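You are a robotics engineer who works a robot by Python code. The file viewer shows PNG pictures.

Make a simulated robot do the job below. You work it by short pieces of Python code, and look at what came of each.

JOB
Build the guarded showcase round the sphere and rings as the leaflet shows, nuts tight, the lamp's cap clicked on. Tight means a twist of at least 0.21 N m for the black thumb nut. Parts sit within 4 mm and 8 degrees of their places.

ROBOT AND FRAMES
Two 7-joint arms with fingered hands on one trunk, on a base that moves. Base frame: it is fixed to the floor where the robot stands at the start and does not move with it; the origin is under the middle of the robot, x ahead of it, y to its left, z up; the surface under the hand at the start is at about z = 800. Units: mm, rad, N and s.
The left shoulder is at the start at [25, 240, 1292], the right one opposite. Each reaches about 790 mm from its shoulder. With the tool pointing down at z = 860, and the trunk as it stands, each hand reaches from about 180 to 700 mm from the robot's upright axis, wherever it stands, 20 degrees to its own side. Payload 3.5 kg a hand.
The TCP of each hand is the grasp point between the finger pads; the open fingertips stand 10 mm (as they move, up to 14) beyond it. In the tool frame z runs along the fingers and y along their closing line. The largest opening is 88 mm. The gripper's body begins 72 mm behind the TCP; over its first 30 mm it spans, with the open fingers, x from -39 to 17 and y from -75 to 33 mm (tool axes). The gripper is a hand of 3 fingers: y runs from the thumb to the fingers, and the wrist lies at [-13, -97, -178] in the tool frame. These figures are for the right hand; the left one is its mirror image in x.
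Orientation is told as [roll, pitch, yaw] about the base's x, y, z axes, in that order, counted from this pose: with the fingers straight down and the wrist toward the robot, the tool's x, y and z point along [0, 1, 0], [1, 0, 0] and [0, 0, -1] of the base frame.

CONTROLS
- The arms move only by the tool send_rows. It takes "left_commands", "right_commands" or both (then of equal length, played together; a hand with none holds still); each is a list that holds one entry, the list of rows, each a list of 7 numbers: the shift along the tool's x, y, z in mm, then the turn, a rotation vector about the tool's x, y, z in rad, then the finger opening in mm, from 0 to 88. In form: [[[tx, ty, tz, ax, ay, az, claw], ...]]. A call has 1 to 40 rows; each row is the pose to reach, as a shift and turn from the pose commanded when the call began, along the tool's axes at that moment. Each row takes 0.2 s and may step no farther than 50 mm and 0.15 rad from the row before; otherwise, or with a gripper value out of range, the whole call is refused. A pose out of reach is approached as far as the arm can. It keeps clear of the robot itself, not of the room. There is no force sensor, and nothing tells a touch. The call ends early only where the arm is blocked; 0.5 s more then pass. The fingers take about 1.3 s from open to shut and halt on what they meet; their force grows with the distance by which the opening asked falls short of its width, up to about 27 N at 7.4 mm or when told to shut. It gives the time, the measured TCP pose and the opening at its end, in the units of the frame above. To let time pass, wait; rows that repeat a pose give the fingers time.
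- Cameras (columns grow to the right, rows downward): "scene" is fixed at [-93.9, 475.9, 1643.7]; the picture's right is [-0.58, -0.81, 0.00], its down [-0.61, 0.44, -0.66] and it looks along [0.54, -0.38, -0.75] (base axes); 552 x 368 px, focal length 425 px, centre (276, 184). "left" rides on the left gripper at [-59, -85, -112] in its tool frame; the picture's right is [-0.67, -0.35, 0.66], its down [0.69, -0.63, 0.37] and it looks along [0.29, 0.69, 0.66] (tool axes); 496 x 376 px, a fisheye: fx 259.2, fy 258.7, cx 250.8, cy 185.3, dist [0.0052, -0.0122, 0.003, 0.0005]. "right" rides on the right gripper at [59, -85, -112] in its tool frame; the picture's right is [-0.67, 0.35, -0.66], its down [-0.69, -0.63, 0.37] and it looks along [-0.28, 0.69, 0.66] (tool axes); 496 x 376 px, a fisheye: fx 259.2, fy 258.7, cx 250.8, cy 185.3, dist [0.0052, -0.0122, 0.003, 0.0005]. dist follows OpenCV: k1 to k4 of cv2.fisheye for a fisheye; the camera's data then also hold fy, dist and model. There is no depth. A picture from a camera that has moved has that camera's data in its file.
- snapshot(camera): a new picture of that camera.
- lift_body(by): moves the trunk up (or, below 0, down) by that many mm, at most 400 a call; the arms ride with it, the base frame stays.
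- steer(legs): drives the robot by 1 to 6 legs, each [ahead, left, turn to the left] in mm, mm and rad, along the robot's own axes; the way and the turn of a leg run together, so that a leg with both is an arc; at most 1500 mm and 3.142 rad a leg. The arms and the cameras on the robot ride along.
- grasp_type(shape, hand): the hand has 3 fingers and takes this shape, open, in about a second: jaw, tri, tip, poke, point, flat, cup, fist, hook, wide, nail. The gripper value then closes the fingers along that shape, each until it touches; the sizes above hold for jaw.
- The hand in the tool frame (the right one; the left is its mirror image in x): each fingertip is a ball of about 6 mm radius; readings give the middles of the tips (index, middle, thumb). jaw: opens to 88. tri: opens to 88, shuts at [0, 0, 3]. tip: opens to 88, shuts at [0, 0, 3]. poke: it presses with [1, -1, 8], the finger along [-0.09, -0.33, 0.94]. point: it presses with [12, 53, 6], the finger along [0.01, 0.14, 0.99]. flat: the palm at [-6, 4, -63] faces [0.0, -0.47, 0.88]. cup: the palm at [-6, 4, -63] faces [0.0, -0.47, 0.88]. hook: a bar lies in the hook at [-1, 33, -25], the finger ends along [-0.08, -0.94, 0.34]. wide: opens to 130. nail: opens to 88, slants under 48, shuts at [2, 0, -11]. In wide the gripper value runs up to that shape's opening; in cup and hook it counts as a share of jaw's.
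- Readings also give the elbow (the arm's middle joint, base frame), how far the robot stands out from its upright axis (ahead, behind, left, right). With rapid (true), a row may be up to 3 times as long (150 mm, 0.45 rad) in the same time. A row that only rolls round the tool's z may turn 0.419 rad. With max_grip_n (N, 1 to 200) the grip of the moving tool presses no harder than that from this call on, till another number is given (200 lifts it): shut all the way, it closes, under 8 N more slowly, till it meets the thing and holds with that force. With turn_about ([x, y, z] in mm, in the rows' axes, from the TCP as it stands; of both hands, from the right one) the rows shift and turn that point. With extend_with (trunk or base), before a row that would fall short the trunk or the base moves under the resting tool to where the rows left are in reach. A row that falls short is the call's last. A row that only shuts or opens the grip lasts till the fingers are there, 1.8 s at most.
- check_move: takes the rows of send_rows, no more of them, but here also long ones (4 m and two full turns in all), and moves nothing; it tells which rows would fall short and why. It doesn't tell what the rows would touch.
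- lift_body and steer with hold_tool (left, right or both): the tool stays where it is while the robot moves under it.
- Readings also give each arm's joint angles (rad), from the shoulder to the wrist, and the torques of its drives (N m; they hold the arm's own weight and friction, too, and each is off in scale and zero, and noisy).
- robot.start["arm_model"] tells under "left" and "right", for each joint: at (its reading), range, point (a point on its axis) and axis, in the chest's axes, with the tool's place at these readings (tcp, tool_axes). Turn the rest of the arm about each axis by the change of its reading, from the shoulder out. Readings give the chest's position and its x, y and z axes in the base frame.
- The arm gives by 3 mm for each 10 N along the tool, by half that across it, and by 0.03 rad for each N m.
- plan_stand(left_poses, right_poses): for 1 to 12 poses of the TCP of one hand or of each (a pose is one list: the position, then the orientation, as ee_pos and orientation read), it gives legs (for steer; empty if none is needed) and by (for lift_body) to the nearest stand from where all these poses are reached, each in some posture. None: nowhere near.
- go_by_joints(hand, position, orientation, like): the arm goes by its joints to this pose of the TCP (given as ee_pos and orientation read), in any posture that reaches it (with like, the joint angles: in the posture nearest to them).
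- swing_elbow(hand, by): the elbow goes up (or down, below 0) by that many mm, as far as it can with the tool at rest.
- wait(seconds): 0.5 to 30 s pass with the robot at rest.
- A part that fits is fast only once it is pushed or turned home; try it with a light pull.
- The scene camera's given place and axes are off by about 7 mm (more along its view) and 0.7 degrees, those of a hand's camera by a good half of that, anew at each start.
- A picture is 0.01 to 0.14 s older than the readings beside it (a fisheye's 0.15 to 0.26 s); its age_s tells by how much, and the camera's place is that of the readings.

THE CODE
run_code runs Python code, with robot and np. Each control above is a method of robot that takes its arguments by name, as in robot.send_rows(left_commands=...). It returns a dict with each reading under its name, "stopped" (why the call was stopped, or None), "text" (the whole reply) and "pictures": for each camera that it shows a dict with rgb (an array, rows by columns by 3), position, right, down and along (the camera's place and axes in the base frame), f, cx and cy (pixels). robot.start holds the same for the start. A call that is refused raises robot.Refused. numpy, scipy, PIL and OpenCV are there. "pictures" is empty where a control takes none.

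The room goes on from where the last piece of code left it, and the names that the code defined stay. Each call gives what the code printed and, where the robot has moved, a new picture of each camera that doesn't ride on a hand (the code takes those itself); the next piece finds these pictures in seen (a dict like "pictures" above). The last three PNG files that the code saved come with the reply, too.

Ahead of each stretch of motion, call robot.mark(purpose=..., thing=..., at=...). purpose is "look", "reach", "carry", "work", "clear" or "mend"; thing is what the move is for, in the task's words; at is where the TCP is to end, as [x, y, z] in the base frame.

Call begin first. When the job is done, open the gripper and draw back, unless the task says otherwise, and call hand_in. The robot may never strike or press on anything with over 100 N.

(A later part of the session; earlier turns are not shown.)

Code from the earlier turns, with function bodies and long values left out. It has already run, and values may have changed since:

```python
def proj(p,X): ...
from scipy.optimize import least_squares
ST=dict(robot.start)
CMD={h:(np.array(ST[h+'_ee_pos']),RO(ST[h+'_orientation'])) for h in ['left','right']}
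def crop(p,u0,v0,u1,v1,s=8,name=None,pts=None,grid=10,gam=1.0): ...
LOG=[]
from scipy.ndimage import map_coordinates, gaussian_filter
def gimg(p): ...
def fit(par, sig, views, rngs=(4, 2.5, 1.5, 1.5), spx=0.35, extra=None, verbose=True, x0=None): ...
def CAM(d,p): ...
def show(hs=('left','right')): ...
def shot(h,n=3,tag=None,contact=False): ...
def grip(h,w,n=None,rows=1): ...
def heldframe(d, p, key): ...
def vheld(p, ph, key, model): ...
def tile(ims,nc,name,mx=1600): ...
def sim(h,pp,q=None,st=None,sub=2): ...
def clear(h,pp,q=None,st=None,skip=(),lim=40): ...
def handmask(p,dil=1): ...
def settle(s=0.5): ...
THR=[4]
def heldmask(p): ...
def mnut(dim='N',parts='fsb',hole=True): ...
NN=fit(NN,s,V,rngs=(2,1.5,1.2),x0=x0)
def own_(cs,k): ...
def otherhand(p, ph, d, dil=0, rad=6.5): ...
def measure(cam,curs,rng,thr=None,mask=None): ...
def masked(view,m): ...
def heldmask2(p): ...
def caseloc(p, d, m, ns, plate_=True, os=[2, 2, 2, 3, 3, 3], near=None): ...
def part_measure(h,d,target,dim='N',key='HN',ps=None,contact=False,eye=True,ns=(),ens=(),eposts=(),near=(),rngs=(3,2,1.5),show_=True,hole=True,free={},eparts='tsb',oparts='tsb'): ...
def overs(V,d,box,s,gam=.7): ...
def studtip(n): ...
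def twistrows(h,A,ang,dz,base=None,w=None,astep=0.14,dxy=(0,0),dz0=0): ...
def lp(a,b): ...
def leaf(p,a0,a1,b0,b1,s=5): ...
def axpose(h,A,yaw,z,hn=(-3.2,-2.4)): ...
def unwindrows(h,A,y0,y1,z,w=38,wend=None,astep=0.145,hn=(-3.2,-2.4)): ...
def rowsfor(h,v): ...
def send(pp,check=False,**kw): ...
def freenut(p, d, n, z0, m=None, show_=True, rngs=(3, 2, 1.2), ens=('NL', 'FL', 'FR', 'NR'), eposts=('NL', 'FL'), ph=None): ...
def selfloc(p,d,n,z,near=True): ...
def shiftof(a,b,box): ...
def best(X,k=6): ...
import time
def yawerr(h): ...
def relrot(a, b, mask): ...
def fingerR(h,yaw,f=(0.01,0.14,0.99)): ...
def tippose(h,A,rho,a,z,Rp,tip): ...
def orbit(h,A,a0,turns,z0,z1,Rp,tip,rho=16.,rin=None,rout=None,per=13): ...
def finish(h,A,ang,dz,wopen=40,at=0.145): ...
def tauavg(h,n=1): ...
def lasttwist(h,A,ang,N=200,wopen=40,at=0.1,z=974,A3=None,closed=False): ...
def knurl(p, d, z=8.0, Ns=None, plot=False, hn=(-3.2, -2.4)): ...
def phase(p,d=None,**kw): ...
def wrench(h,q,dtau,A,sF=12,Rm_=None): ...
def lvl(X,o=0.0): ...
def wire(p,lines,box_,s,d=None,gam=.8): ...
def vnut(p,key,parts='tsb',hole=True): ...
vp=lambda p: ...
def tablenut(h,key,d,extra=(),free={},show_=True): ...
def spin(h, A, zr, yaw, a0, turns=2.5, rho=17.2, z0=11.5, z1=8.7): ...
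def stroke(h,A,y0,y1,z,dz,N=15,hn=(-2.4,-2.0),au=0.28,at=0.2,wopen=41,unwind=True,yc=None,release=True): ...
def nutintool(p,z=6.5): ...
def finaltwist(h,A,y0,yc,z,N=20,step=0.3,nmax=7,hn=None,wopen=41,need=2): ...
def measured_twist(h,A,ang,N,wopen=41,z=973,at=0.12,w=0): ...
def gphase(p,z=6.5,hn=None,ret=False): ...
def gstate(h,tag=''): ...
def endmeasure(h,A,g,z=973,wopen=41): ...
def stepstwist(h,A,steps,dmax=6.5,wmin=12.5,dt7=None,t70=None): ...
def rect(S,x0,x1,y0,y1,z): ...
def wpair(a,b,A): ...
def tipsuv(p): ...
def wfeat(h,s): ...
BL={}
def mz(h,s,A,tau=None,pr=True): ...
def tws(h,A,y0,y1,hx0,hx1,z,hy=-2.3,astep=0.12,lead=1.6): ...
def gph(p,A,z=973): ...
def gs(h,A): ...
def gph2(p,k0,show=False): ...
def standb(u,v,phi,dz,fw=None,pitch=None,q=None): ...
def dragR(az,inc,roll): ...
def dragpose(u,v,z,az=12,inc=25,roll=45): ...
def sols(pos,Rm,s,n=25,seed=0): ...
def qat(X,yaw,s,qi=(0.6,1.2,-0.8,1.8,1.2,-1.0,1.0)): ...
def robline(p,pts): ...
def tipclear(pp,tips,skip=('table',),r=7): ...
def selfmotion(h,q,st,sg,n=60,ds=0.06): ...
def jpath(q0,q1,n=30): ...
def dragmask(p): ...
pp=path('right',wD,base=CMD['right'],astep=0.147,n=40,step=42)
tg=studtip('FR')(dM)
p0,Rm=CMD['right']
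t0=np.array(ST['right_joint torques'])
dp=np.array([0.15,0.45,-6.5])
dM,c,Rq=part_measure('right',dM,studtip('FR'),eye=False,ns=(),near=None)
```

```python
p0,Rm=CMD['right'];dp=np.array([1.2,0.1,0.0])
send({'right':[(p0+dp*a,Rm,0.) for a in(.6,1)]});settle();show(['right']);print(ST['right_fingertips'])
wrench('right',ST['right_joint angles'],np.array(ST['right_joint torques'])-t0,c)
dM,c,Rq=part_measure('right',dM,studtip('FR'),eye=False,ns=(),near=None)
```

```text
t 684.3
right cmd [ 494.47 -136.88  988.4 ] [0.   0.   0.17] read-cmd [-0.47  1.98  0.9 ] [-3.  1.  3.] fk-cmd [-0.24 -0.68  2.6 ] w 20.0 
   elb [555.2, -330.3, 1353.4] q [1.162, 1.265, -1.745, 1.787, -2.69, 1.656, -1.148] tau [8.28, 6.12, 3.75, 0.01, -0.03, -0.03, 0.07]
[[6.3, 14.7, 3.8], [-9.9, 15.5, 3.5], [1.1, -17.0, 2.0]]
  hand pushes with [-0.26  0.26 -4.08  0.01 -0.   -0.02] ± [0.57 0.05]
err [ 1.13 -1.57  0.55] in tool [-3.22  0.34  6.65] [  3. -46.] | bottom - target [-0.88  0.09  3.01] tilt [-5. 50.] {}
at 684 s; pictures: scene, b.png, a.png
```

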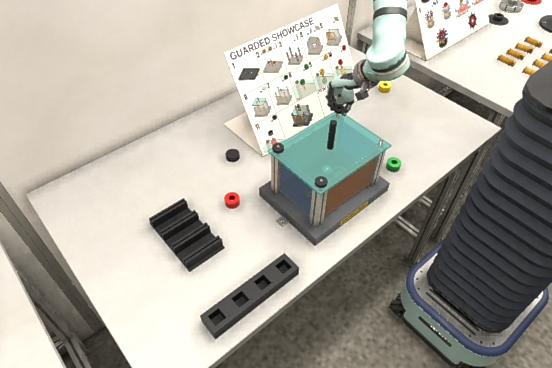

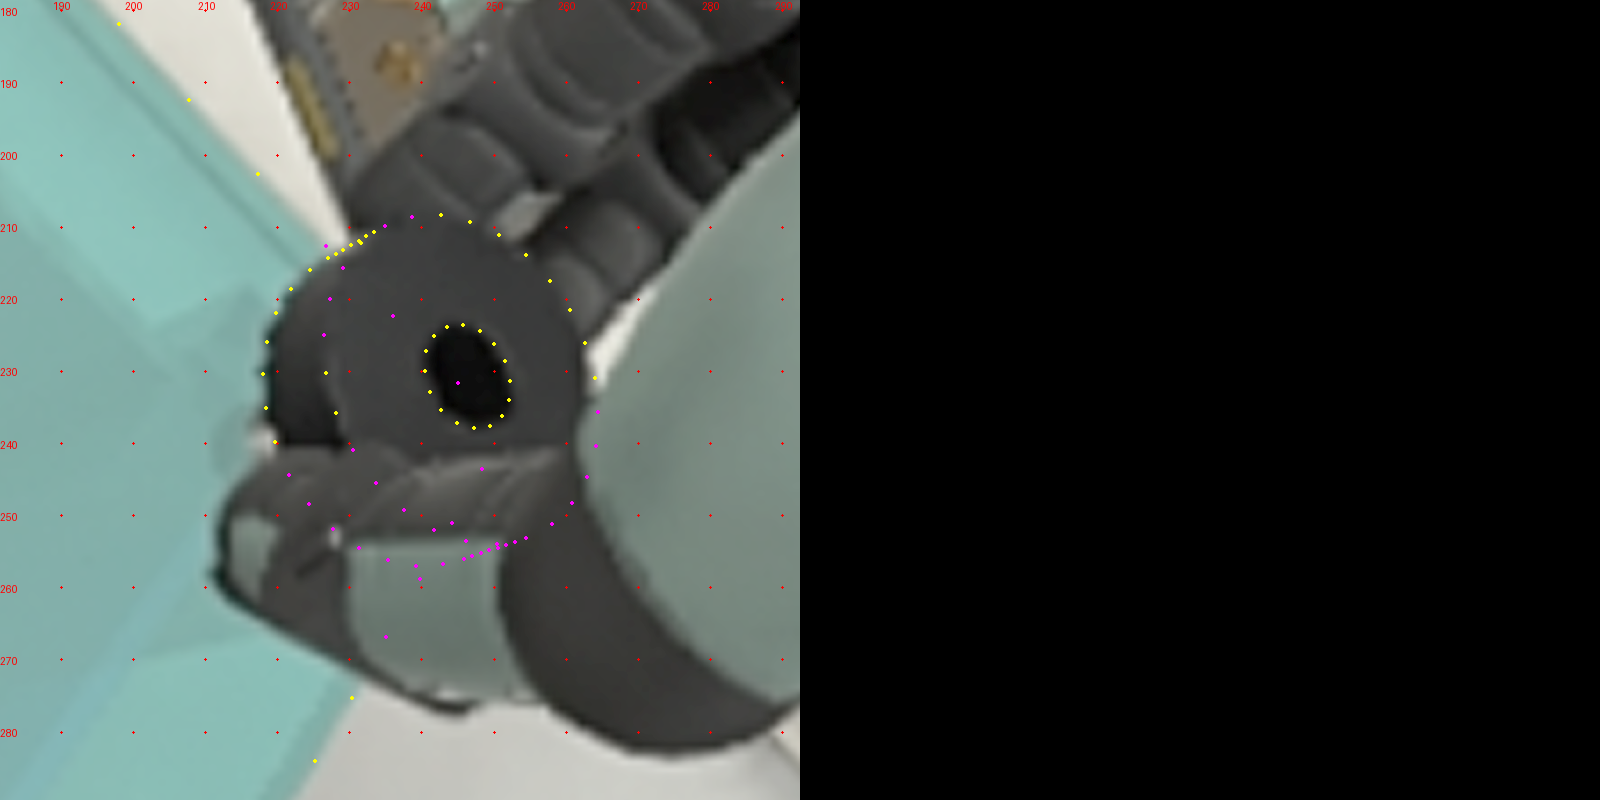

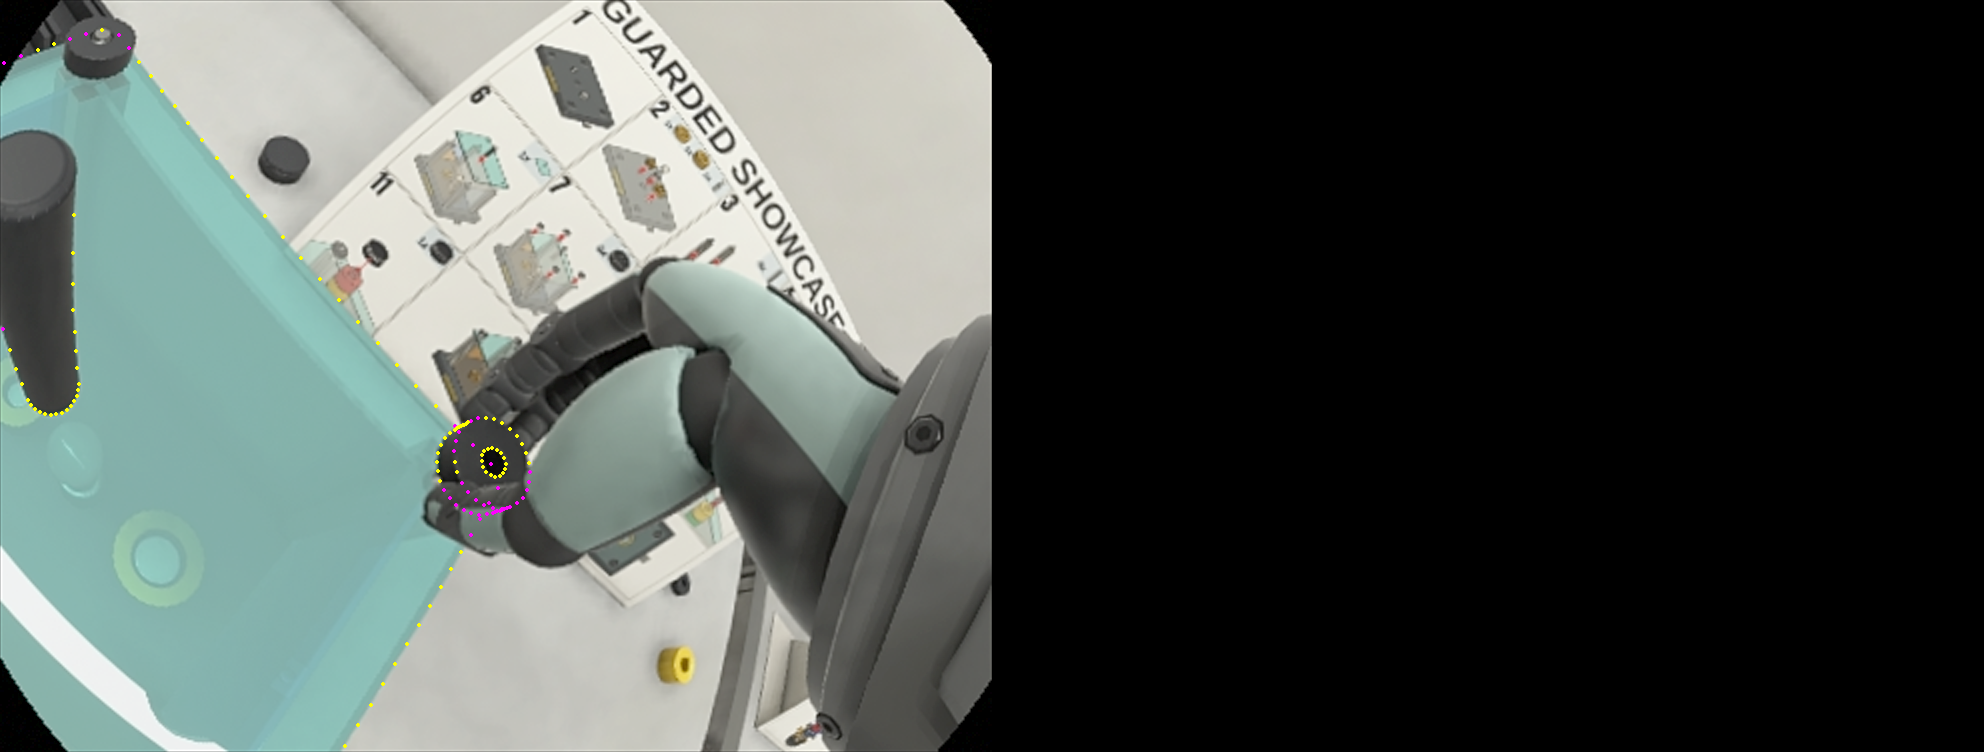

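```python
p0,Rm=CMD['right']
send({'right':[(p0+np.array(dp),Rm,0.) for dp in((0.2,0,1.8),(1.0,-0.3,2.6),(1.3,-0.3,1.4),(1.3,-0.3,-0.3))]});settle();show(['right']);print(ST['right_fingertips'])
wrench('right',ST['right_joint angles'],np.array(ST['right_joint torques'])-t0,c)
dM,c,Rq=part_measure('right',dM,studtip('FR'),eye=False,ns=(),near=None)
```

```text
t 685.9
right cmd [ 495.77 -137.18  988.1 ] [0.   0.   0.17] read-cmd [ 1.63 -1.12  0.5 ] [-4.  3.  1.] fk-cmd [ 1.78 -0.81  1.43] w 19.9 
   elb [556.2, -332.5, 1350.5] q [1.157, 1.269, -1.745, 1.784, -2.69, 1.649, -1.147] tau [9.9, 7.06, 4.44, -0.03, -0.32, 0.05, 0.09]
[[6.3, 14.7, 3.8], [-9.9, 15.5, 3.5], [0.7, -16.5, 2.2]]
  hand pushes with [-0.17  0.42 -0.25  0.01  0.01  0.  ] ± [0.57 0.05]
err [ 3.23 -1.36 -0.76] in tool [-3.24  0.45  7.51] [ 18. -15.] | bottom - target [2.65 0.01 0.55] tilt [14. 21.] {}
at 686 s; pictures: scene, b.png, a.png
```

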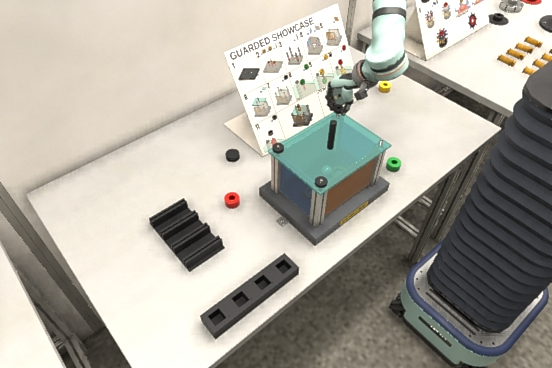

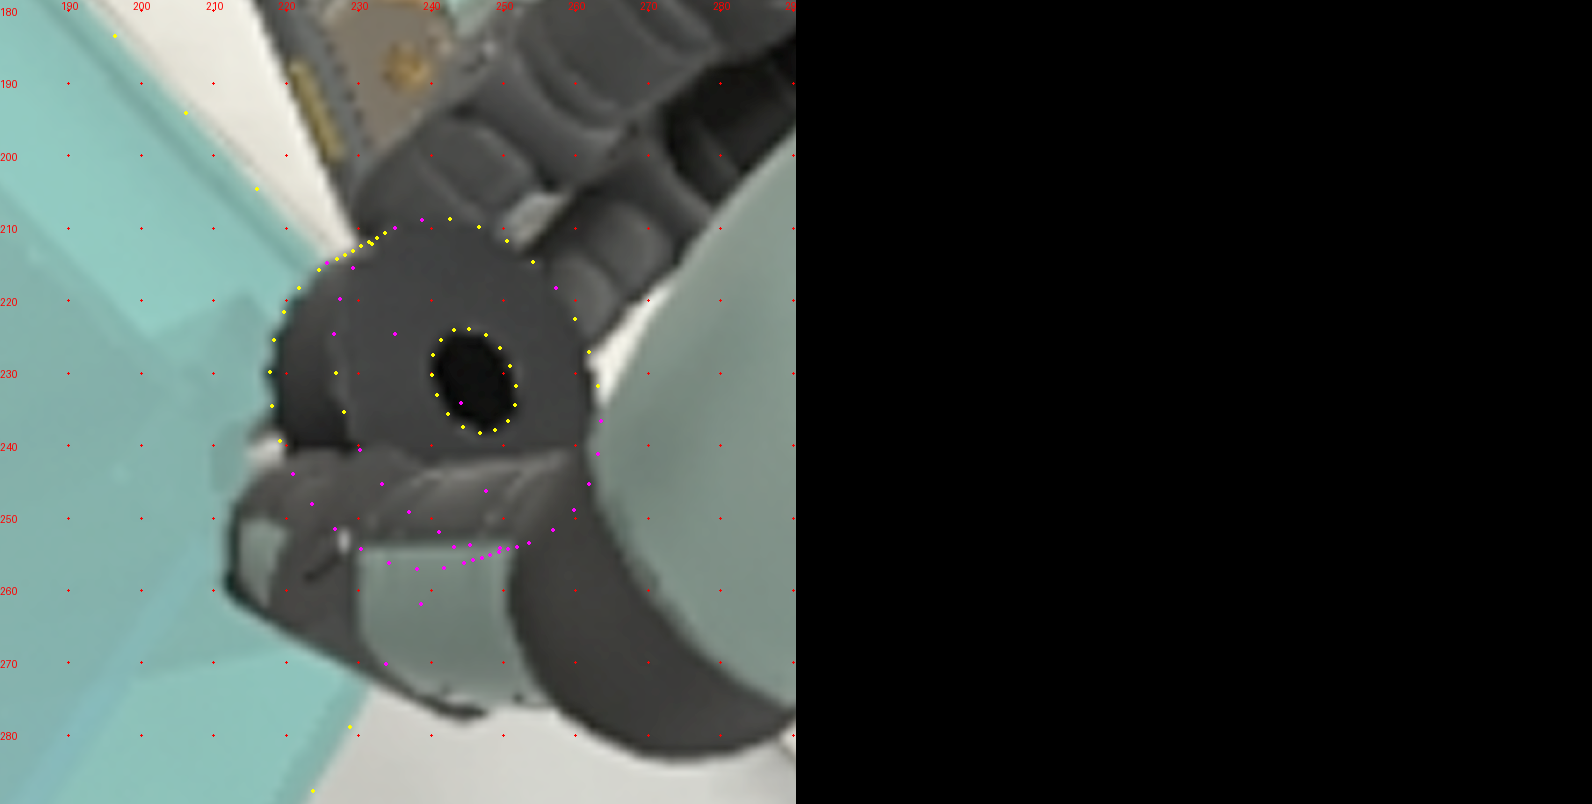

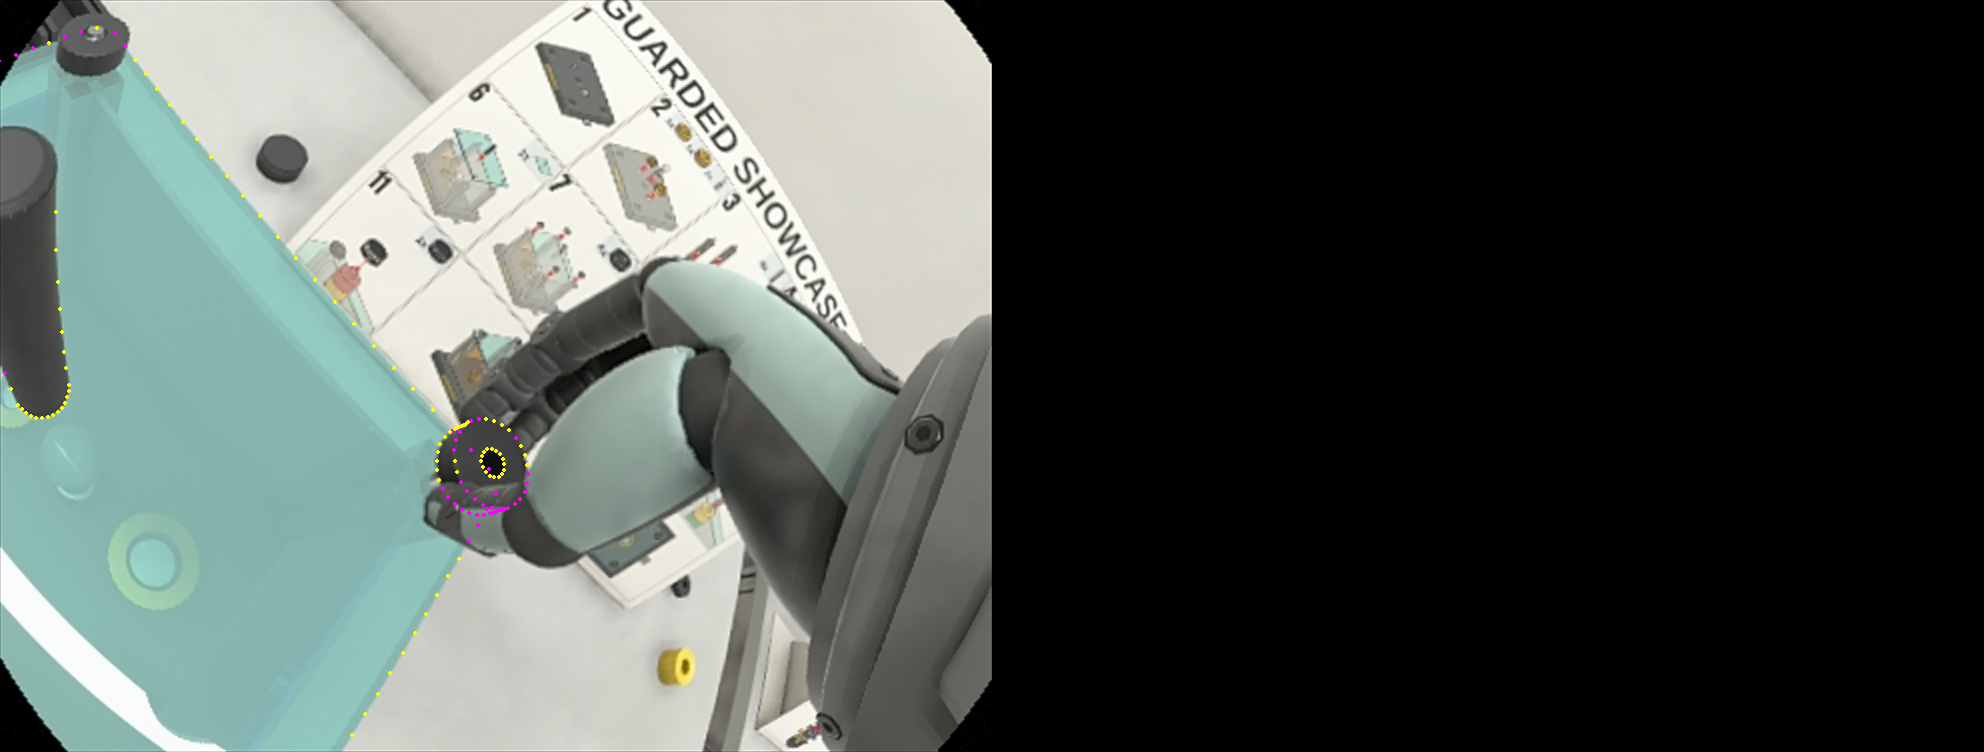

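```python
p0,Rm=CMD['right']
send({'right':[(p0+np.array(dp),Rm,0.) for dp in((0,0,-1.5),(-0.1,0,-3.8),(-0.2,0,-6),(-0.2,0,-7))]});settle();show(['right']);print(ST['right_fingertips'])
wrench('right',ST['right_joint angles'],np.array(ST['right_joint torques'])-t0,c)
dM,c,Rq=part_measure('right',dM,studtip('FR'),eye=False,ns=(),near=None)
```

```text
t 687.7
right cmd [ 495.57 -137.18  981.1 ] [0.   0.   0.17] read-cmd [ 0.13 -0.82 -1.  ] [-4.  3.  1.] fk-cmd [ 1.03 -0.76  1.3 ] w 20.0 
   elb [552.8, -328.3, 1343.4] q [1.143, 1.255, -1.745, 1.77, -2.695, 1.637, -1.136] tau [9.46, 7.11, 4.5, -0.19, -0.25, 0.16, 0.08]
[[4.7, 15.8, 2.9], [-9.9, 15.5, 3.5], [-0.2, -18.3, 2.4]]
  hand pushes with [ 0.08 -0.02 -0.12  0.02 -0.   -0.02] ± [0.57 0.05]
err [ 3.15 -1.34 -0.66] in tool [-3.55  0.43  7.74] [ 8. -2.] | bottom - target [ 2.4  -0.28 -6.59] tilt [6. 6.] {}
at 688 s; pictures: scene, b.png, a.png
```

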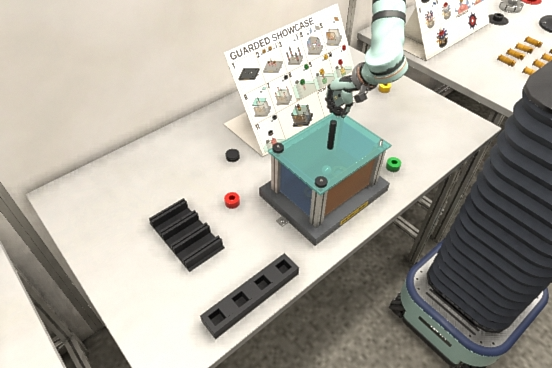

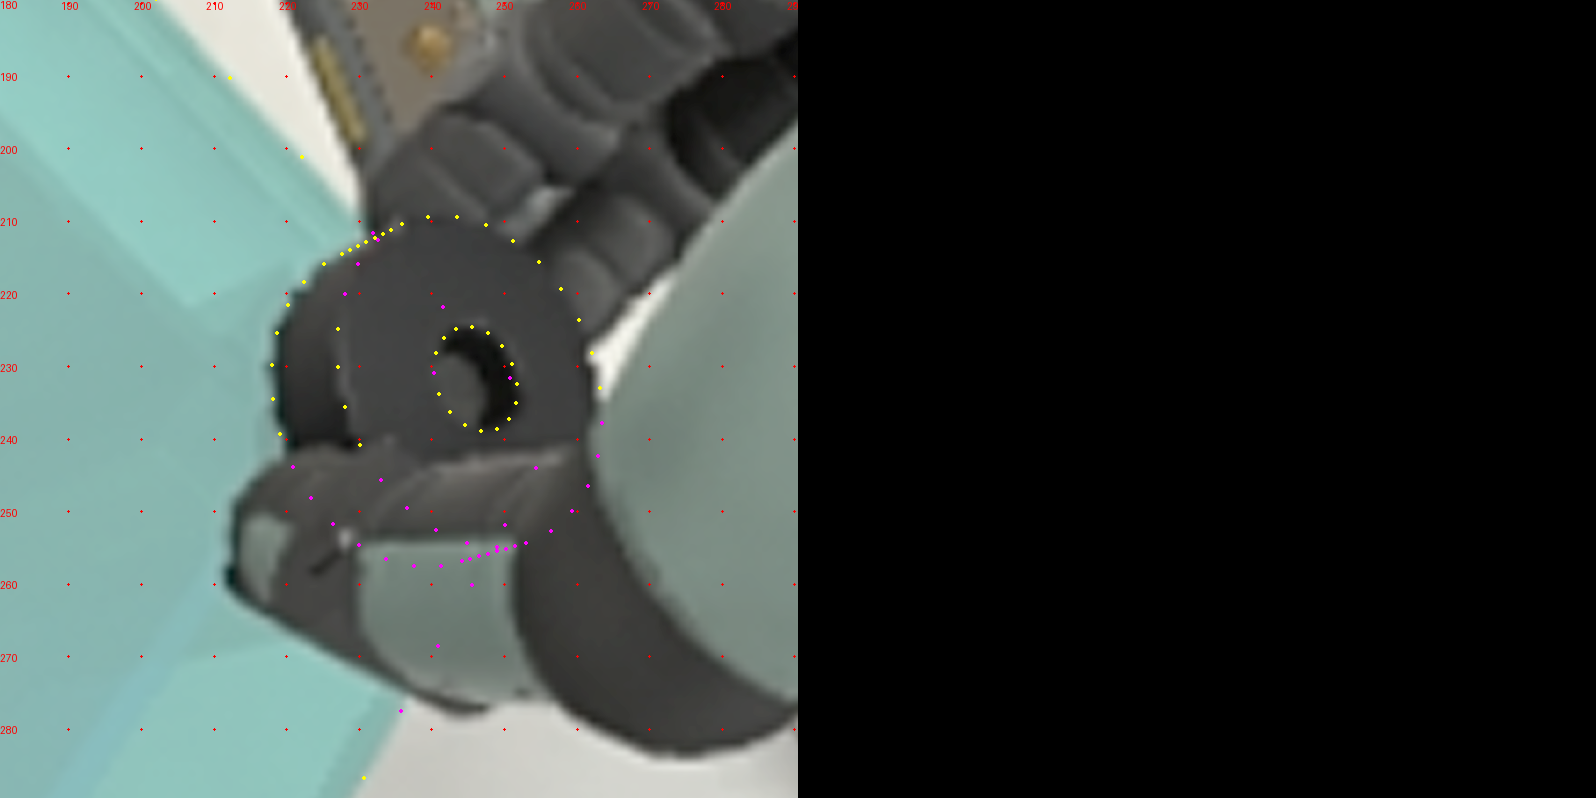

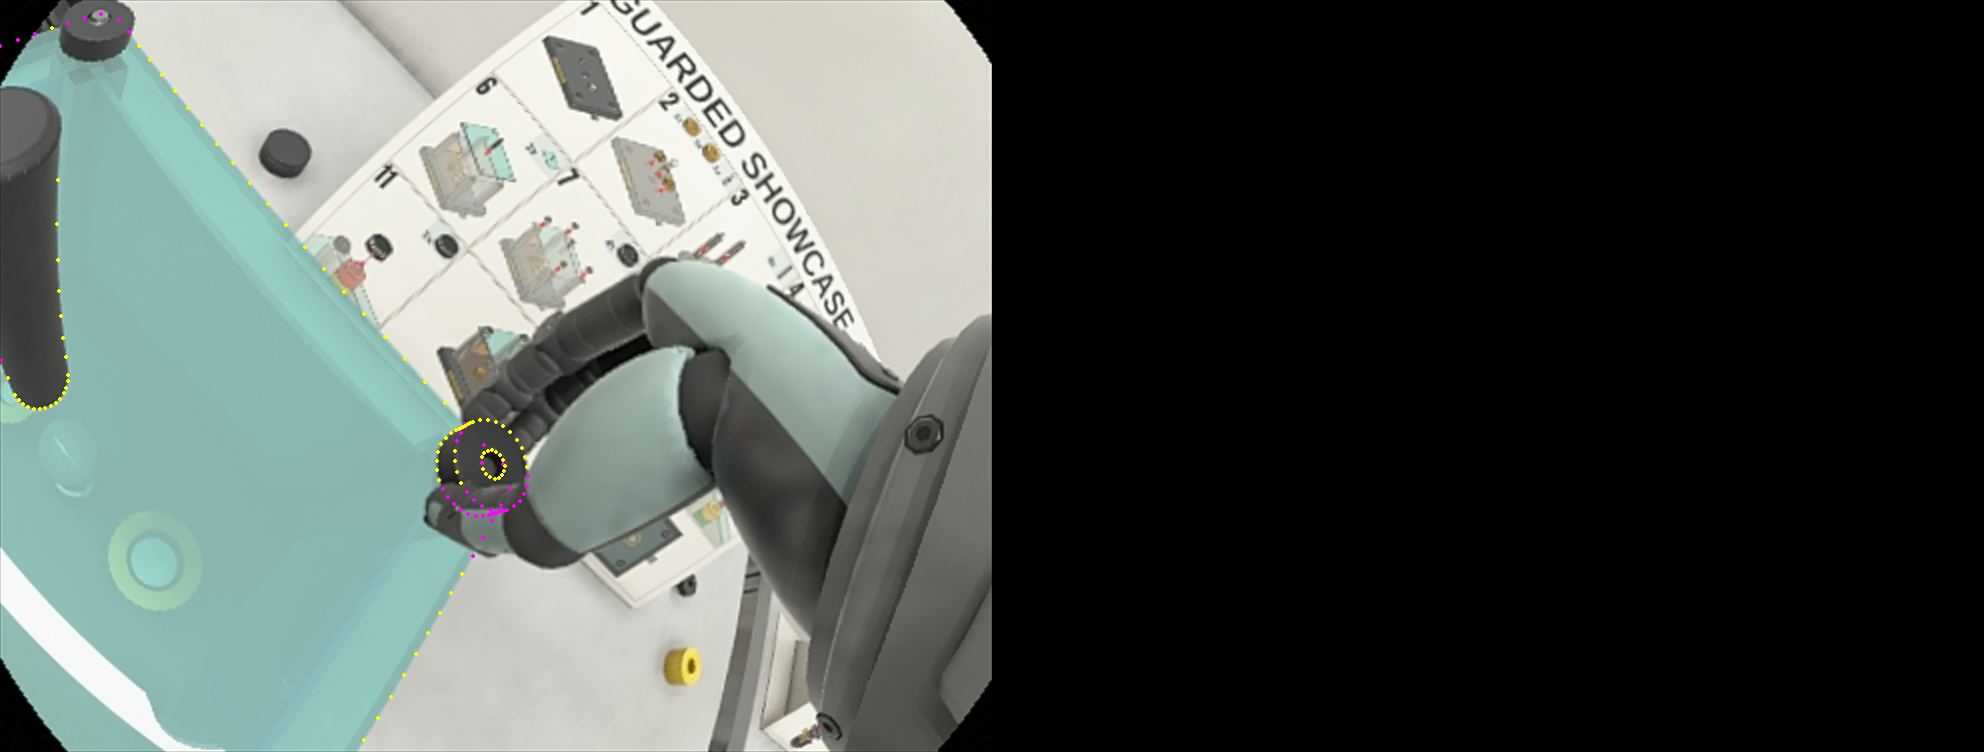

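```python
robot.mark(purpose='work',thing='far-right thumb nut',at=[495,-140,977])
AF=np.array([494.6,-140.45]);NN['N_r']=13.7
rows=twistrows('right',AF,-4.4,-0.9,astep=0.19,dz0=-2.0);t_=send({'right':rows},True,rapid=True).split('\n')[0];print(len(rows),t_)
o=sim('right',rows);Q=np.array([x[0] for x in o]);print(np.round(Q[::4],2),np.round(abs(np.diff(Q,axis=0)).max(),2));clear('right',rows,skip=('roof','studFR','postFR'))
```

```text
25 every row is in reach
[[ 1.14  1.22 -1.73  1.73 -2.66  1.68 -1.11]
 [ 1.11  1.09 -1.62  1.39 -2.38  1.96 -0.89]
 [ 1.03  1.02 -1.46  1.05 -2.15  2.12 -0.63]
 [ 0.88  1.04 -1.18  0.89 -1.94  2.11 -0.14]
 [ 0.58  1.13 -0.76  1.07 -1.7   1.77  0.65]
 [ 0.21  1.19 -0.41  1.41 -1.62  1.21  1.57]
 [ 0.01  1.21 -0.31  1.69 -2.03  0.82  2.66]] 0.34
  right elbow z min 1233 end [ 604.58 -491.27 1233.64] q [ 0.01  1.21 -0.31  1.69 -2.03  0.82  2.66] | clear {'stem': (30, 'cam', 2)}
at 688 s; pictures: scene
```

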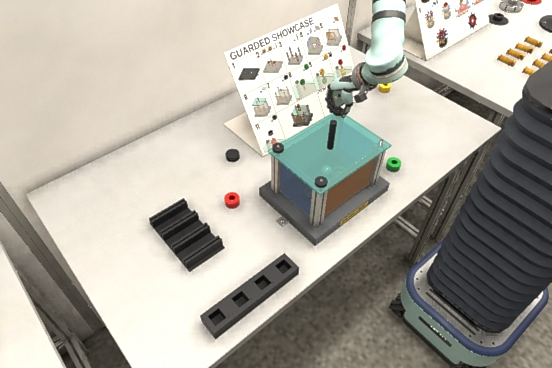

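```python
send({'right':rows},rapid=True,max_grip_n=11);settle();show(['right']);print(ST['right_fingertips'])
p=shot('right',4,contact=True);tq=np.array(ST['right_joint torques']);q=ST['right_joint angles']
print(mz('right',ST,AF),gph(p,AF,z=977))
crop(p,200,190,300,280,7,'a.png',grid=0,gam=.6)
```

```text
t 694.0
right cmd [ 491.19 -140.53  978.2 ] [0.   0.   2.05] read-cmd [ 0.31 -0.97  0.3 ] [2. 1. 7.] fk-cmd [ 1.   -1.76  2.36] w 21.1 
   elb [607.2, -492.3, 1241.9] q [0.012, 1.232, -0.319, 1.696, -2.002, 0.801, 2.667] tau [4.45, 10.95, 4.83, 1.81, 0.17, -0.09, 0.09]
[[3.2, 14.8, 3.9], [-9.7, 16.4, 4.3], [1.1, -18.4, 1.8]]
(0.013628870100212659, array([0.12, 0.16, 0.02]), array([ 0.3 , -0.  , -1.35]), array([ 0.09,  0.17, -0.11])) (-3.6, 0.1, array([-3.7,  0.2,  7.8]))
at 694 s; pictures: scene, a.png
```

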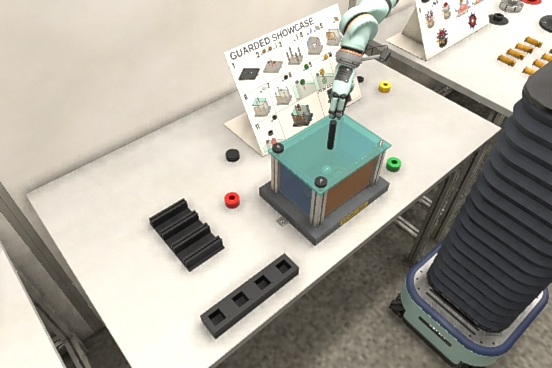

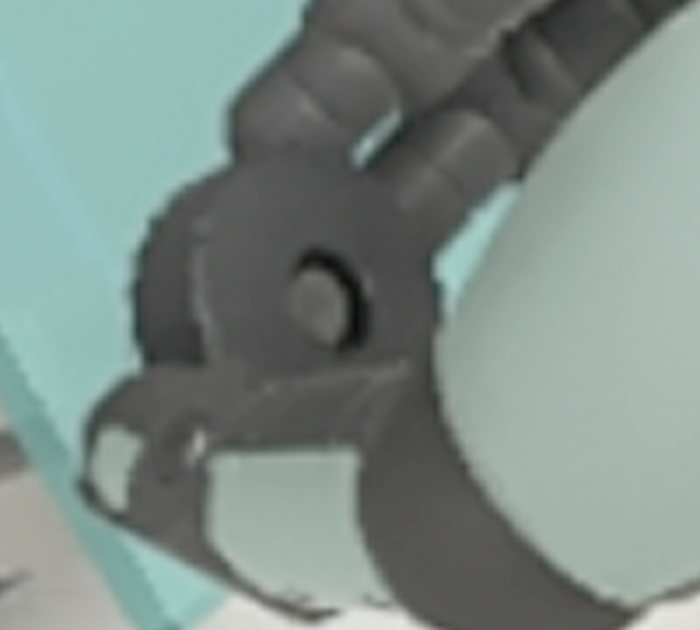

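```python
def stroke2(A,y0,y1,z,dz,yc,w=13,N=14,hn=(-2.6,-2.0),au=0.27,at=0.2,wopen=41):
    h='right';grip(h,wopen,200);time.sleep(.3);pb=shot(h,4)
    rows=unwindrows(h,A,yc,y0,z,w=wopen,astep=au,hn=hn);t=send({h:rows},True,rapid=True).split('\n')[0];assert 'every' in t,t
    send({h:rows},rapid=True);grip(h,w,N)
    rows=twistrows(h,A,y1-y0,dz,astep=at);t=send({h:rows},True,rapid=True).split('\n')[0];assert 'every' in t,t
    send({h:rows},rapid=True);return pb
def studup(p,k0,ret=False):
    # how far the stud's flat tip stands above the nut's top face
    d=dict(NN);d['o%d'%p['id']]=np.zeros(6);(handmask(p,2) if p['st']['right_width']>30 else heldmask(p));d['K']=np.array(k0,float);d['K_a']=np.zeros(2);THR[0]=4
    d=fit(d,dict(K=[2,2,1.5]),[vheld(p,p,'K',mnut(parts='tsb',hole=False))],rngs=(3,2,1.5),verbose=False)
    c,Rq=heldframe(d,p,'K');cam=CAM(d,p);G=gimg(cam)[1];t=np.linspace(0,2*np.pi,40,endpoint=False);o=[]
    zs=np.arange(-4,4,.1)
    for z in zs:
        X=lambda r:c+np.c_[r*np.cos(t),r*np.sin(t),np.full(40,8.8+z)]@Rq.T
        I=lambda r:map_coordinates(G,proj(cam,X(r))[:,::-1].T,order=1);o.append(np.mean(np.clip(I(2.2)-I(3.9),-30,30)))
    return round(float(zs[np.argmax(o)]),1),np.round(d['K'],1)
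for i,k0 in((356,(-0.3,-2.3,8)),(360,(1.8,-2.4,8)),(364,(-2.3,-1.9,8.2)),(346,(-3.4,-2.6,7.5))):print(i,studup(LOG[i],k0))
pb=stroke2(AF,6.5,2.0,980.0,-0.9,2.05)
print('open',studup(pb,(-3,-1.5,6)))
g=gs('right',AF);print(studup(g,(-3,-1.5,7.5)))
tile([crop(x,200,190,300,280,7,grid=0,gam=.6) for x in (pb,g)],2,'a.png')
```

```text
356 (2.1, array([-0.2, -2.1,  8.3]))
360 (1.8, array([ 1.7, -2.1,  8.4]))
364 (1.9, array([-2.4, -1.8,  8.3]))
346 (1.7, array([-3.6, -2.3,  7.8]))
grip right 40.0 [[4.7, 25.3, 2.7], [-9.3, 26.2, 3.8], [-0.3, -26.4, 2.0]]
grip right 22.3 [[4.9, 16.3, 2.6], [-9.3, 17.4, 2.5], [-0.2, -15.9, 2.3]]
open (-0.8, array([-3.2, -1.4,  6.2]))
yaw 114.6 w 19.5 [[5.0, 14.0, 3.5], [-9.0, 16.8, 3.8], [0.1, -17.0, 1.8]] nut [-3.3 -0.9  7. ] Mz -0.04 -0.04 Fx -1.8 Fy 2.9 phase (None, array([-3.1, -3.8, 11.9]))
(-0.5, array([-4.8, -0.4,  8.2]))
at 707 s; pictures: scene, a.png
```

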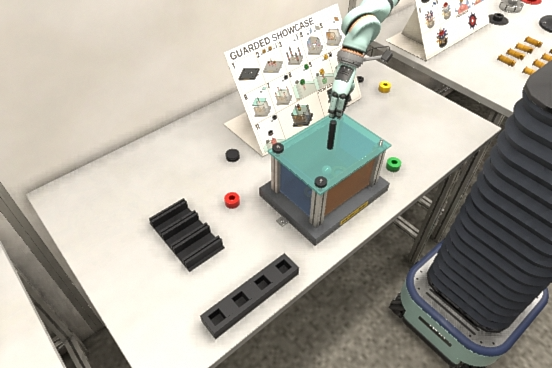

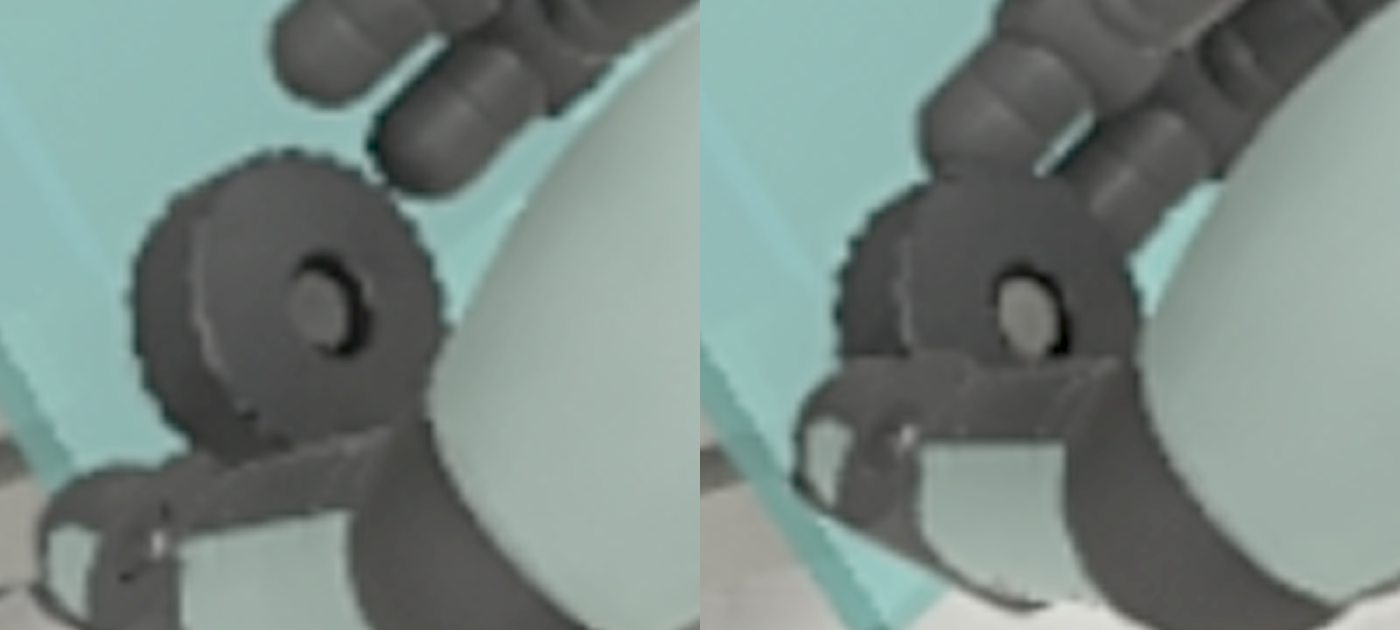

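```python
pb=stroke2(AF,6.5,2.0,979.0,-0.9,2.0,hn=(-2.6,-1.7))
print('open (after stroke 2)',studup(pb,(-3,-1.5,7)))
g=gs('right',AF);print(studup(g,(-3,-1.5,7.5)))
tile([crop(x,200,190,300,280,7,grid=0,gam=.6) for x in (pb,g)],2,'a.png')
```

```text
grip right 39.9 [[4.6, 26.3, 3.0], [-9.3, 26.6, 3.9], [0.2, -27.9, 2.6]]
grip right 22.2 [[4.8, 16.0, 3.3], [-9.9, 15.7, 2.3], [-0.4, -16.5, 2.3]]
open (after stroke 2) (-0.8, array([-4. , -1.4,  7.7]))
yaw 114.6 w 20.9 [[5.7, 15.0, 3.2], [-9.3, 16.4, 3.6], [-0.4, -16.5, 2.3]] nut [-1.6 -0.8  5.1] Mz 0.03 0.02 Fx 0.4 Fy 1.1 phase (-5.4, 0.11, array([-2.1,  0.5,  8.6]))
(0.7, array([-2. ,  0.3,  8.3]))
at 719 s; pictures: scene, a.png
```

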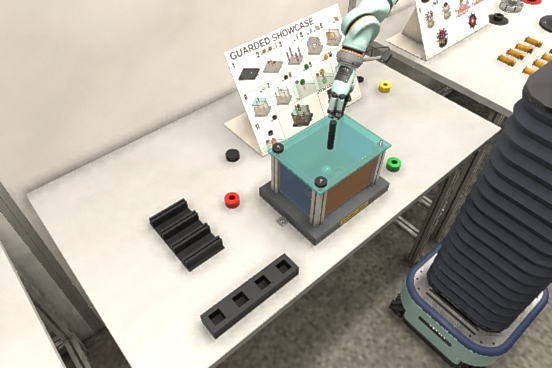

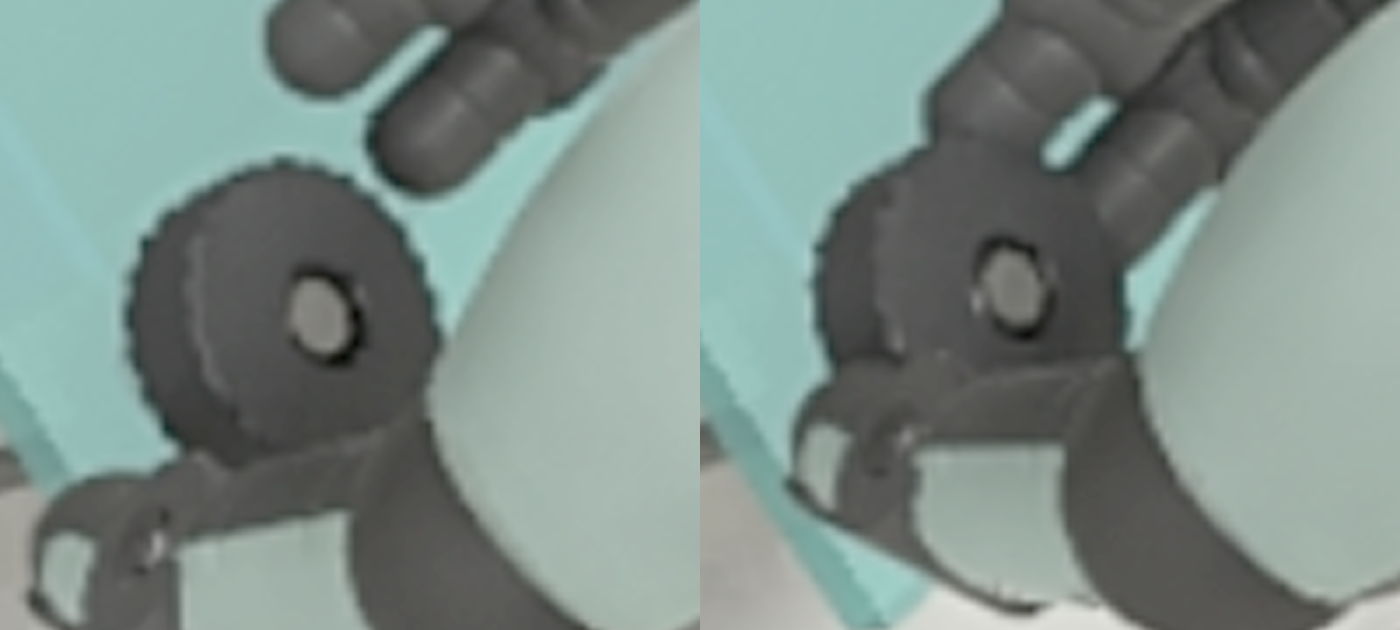

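```python
pb=stroke2(AF,6.5,2.0,978.2,-0.9,2.0,hn=(-2.6,-1.7))
print('open (after stroke 3)',studup(pb,(-2.3,-0.8,7.5)))
g=gs('right',AF);print(studup(g,(-2.5,-1,7.5)))
tile([crop(x,200,190,300,280,7,grid=0,gam=.6) for x in (pb,g)],2,'a.png')
```

```text
grip right 39.9 [[5.4, 26.3, 2.7], [-10.0, 25.6, 2.6], [0.4, -27.9, 2.3]]
grip right 25.0 [[4.6, 17.7, 3.0], [-9.6, 17.9, 1.7], [0.4, -17.7, 2.6]]
open (after stroke 3) (1.1, array([-2.3, -0.3,  8.2]))
yaw 114.6 w 22.3 [[5.4, 15.6, 3.2], [-9.0, 17.1, 3.1], [-1.6, -16.7, 2.6]] nut [-3.1 -0.3  3.5] Mz 0.03 -0.01 Fx -0.9 Fy 2.8 phase (3.5, 0.11, array([-3.4, -0.2,  7.8]))
(2.0, array([-3.4, -0.2,  7.8]))
at 732 s; pictures: scene, a.png
```

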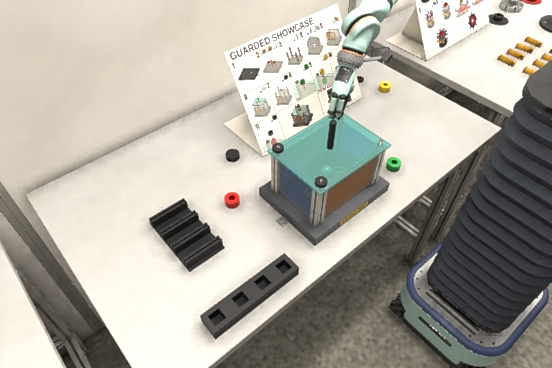

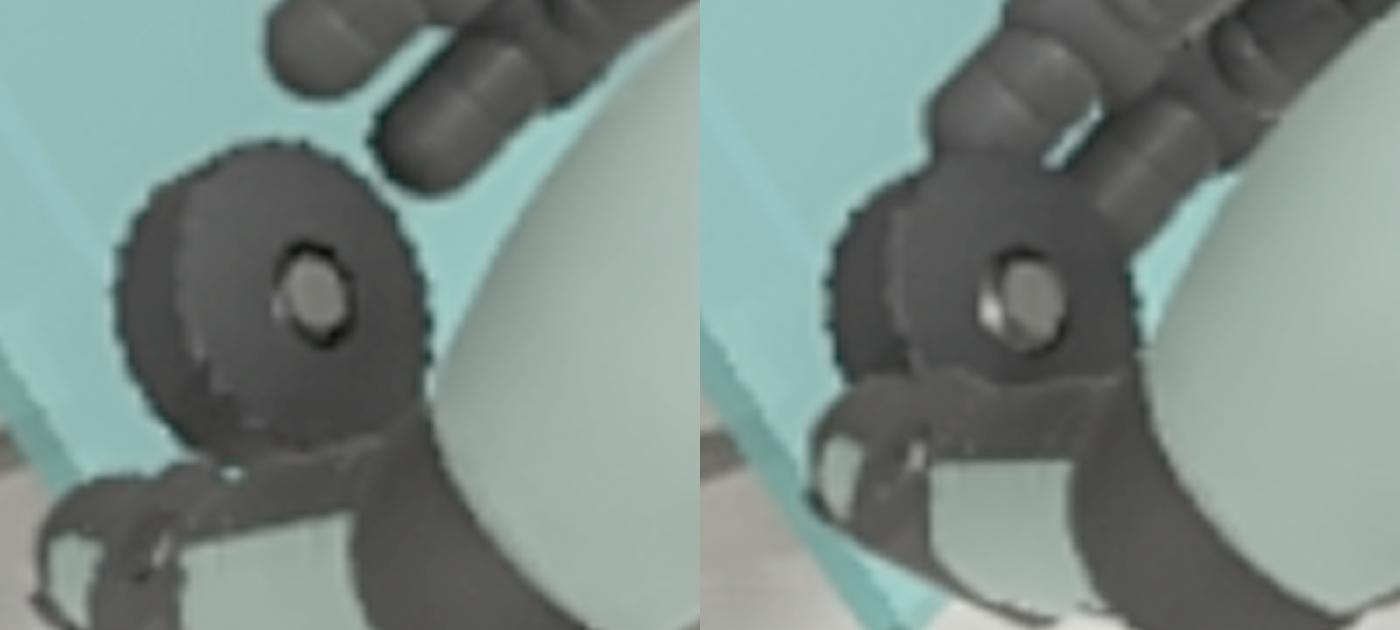

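```python
def refitBL(h='right'):
    rows=[]
    for p in LOG[200:]:
        if p['h']!=h or 'st' not in p:continue
        s=p['st']
        if s[h+'_width']<36 or s[h+'_shape']!='jaw':continue
        rows.append((p['id'],wfeat(h,s)[0],np.array(s[h+'_joint torques'])[4:]))
    for i in range(3):
        A_=np.array([r[1][i] for r in rows]);y=np.array([r[2][i] for r in rows]);w=np.array([2. if r[0]>365 else 1. for r in rows])
        x=least_squares(lambda x:np.r_[w*(A_@x-y),x*1e-3],np.zeros(5),loss='soft_l1',f_scale=.08).x;BL[h][i]=x;e=y-A_@x;print(i+5,np.round(x,2),np.round(e[-10:],2))
grip('right',41,200);time.sleep(.3);pb=shot('right',4);print('open (after stroke 4)',studup(pb,(-3,-0.8,7.5)),phase(pb,hn=(-3,-.5),z=7))
rows=unwindrows('right',AF,2.0,4.3,977.2,w=41,astep=0.27,hn=(-2.9,-1.6));send({'right':rows},rapid=True);settle()
pb2=shot('right',4);print(studup(pb2,(-3,-1.5,7.5)),phase(pb2,hn=(-3,-1.5),z=7),np.round(pb2['Rt'].T@(np.r_[AF,973]-pb2['tcp']),1));refitBL();print(mz('right',ST,AF))
tile([crop(x,200,190,300,280,7,grid=0,gam=.6) for x in (pb,pb2)],2,'a.png')
```

```text
grip right 40.9 [[5.5, 25.6, 3.6], [-9.1, 26.0, 4.0], [-0.7, -27.3, 1.8]]
open (after stroke 4) (1.8, array([-2.5, -0.8,  8.1])) (3.3, 0.12)
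(1.7, array([-2.4, -2. ,  8.8])) (2.5, 0.16) [-3.6 -2.1  5.7]
5 [ 0.02  0.02 -0.01  2.85 -0.05] [ 0.    0.04  0.02  0.02 -0.04 -0.01 -0.01  0.01  0.01 -0.  ]
6 [-0.03 -0.01 -0.3   3.75  0.02] [ 0.02 -0.07 -0.02 -0.02  0.01  0.02 -0.02  0.02 -0.   -0.02]
7 [ 0.07 -3.67 -4.91 -0.13  0.05] [ 0.02  0.03 -0.   -0.    0.03 -0.   -0.01 -0.03  0.01  0.06]
(-0.07276157093514195, array([-0.  , -0.02,  0.06]), array([-0.27,  0.2 , -1.24]), array([ 0.07, -0.  ,  0.07]))
at 736 s; pictures: scene, a.png
```

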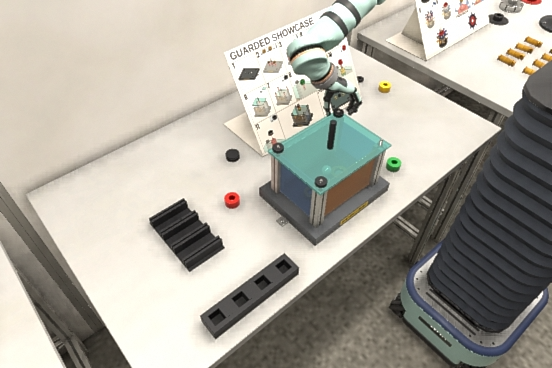

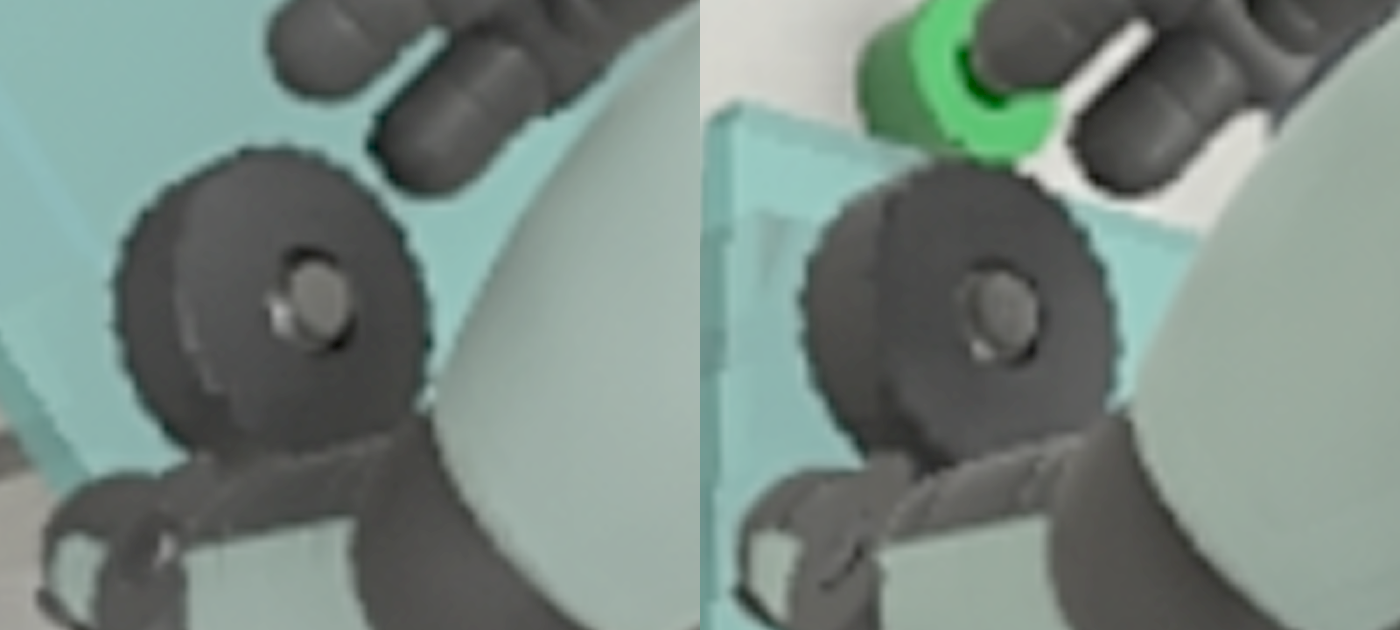

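```python
send({'right':[axpose('right',AF,4.3,976.4,(-3.1,-1.5))+(30.,)]});grip('right',11,19,rows=2)
send({'right':tws('right',AF,4.3,3.7,-3.1,0.4,976.4,hy=-1.5)});g1=gs('right',AF)
crop(g1,200,190,300,280,7,'a.png',grid=0,gam=.6)
```

```text
grip right 18.8 [[4.4, 13.7, 4.2], [-9.0, 14.7, 2.5], [-0.3, -19.0, 1.7]]
yaw -148.0 w 14.4 [[4.7, 10.5, 2.9], [-10.0, 11.1, 1.8], [0.9, -13.7, 2.2]] nut [-0.9 -0.7  2.5] Mz -0.07 -0.04 Fx -3.7 Fy 0.9 phase (-0.4, 0.13, array([-0.7, -0.4,  7. ]))
at 741 s; pictures: scene, a.png
```

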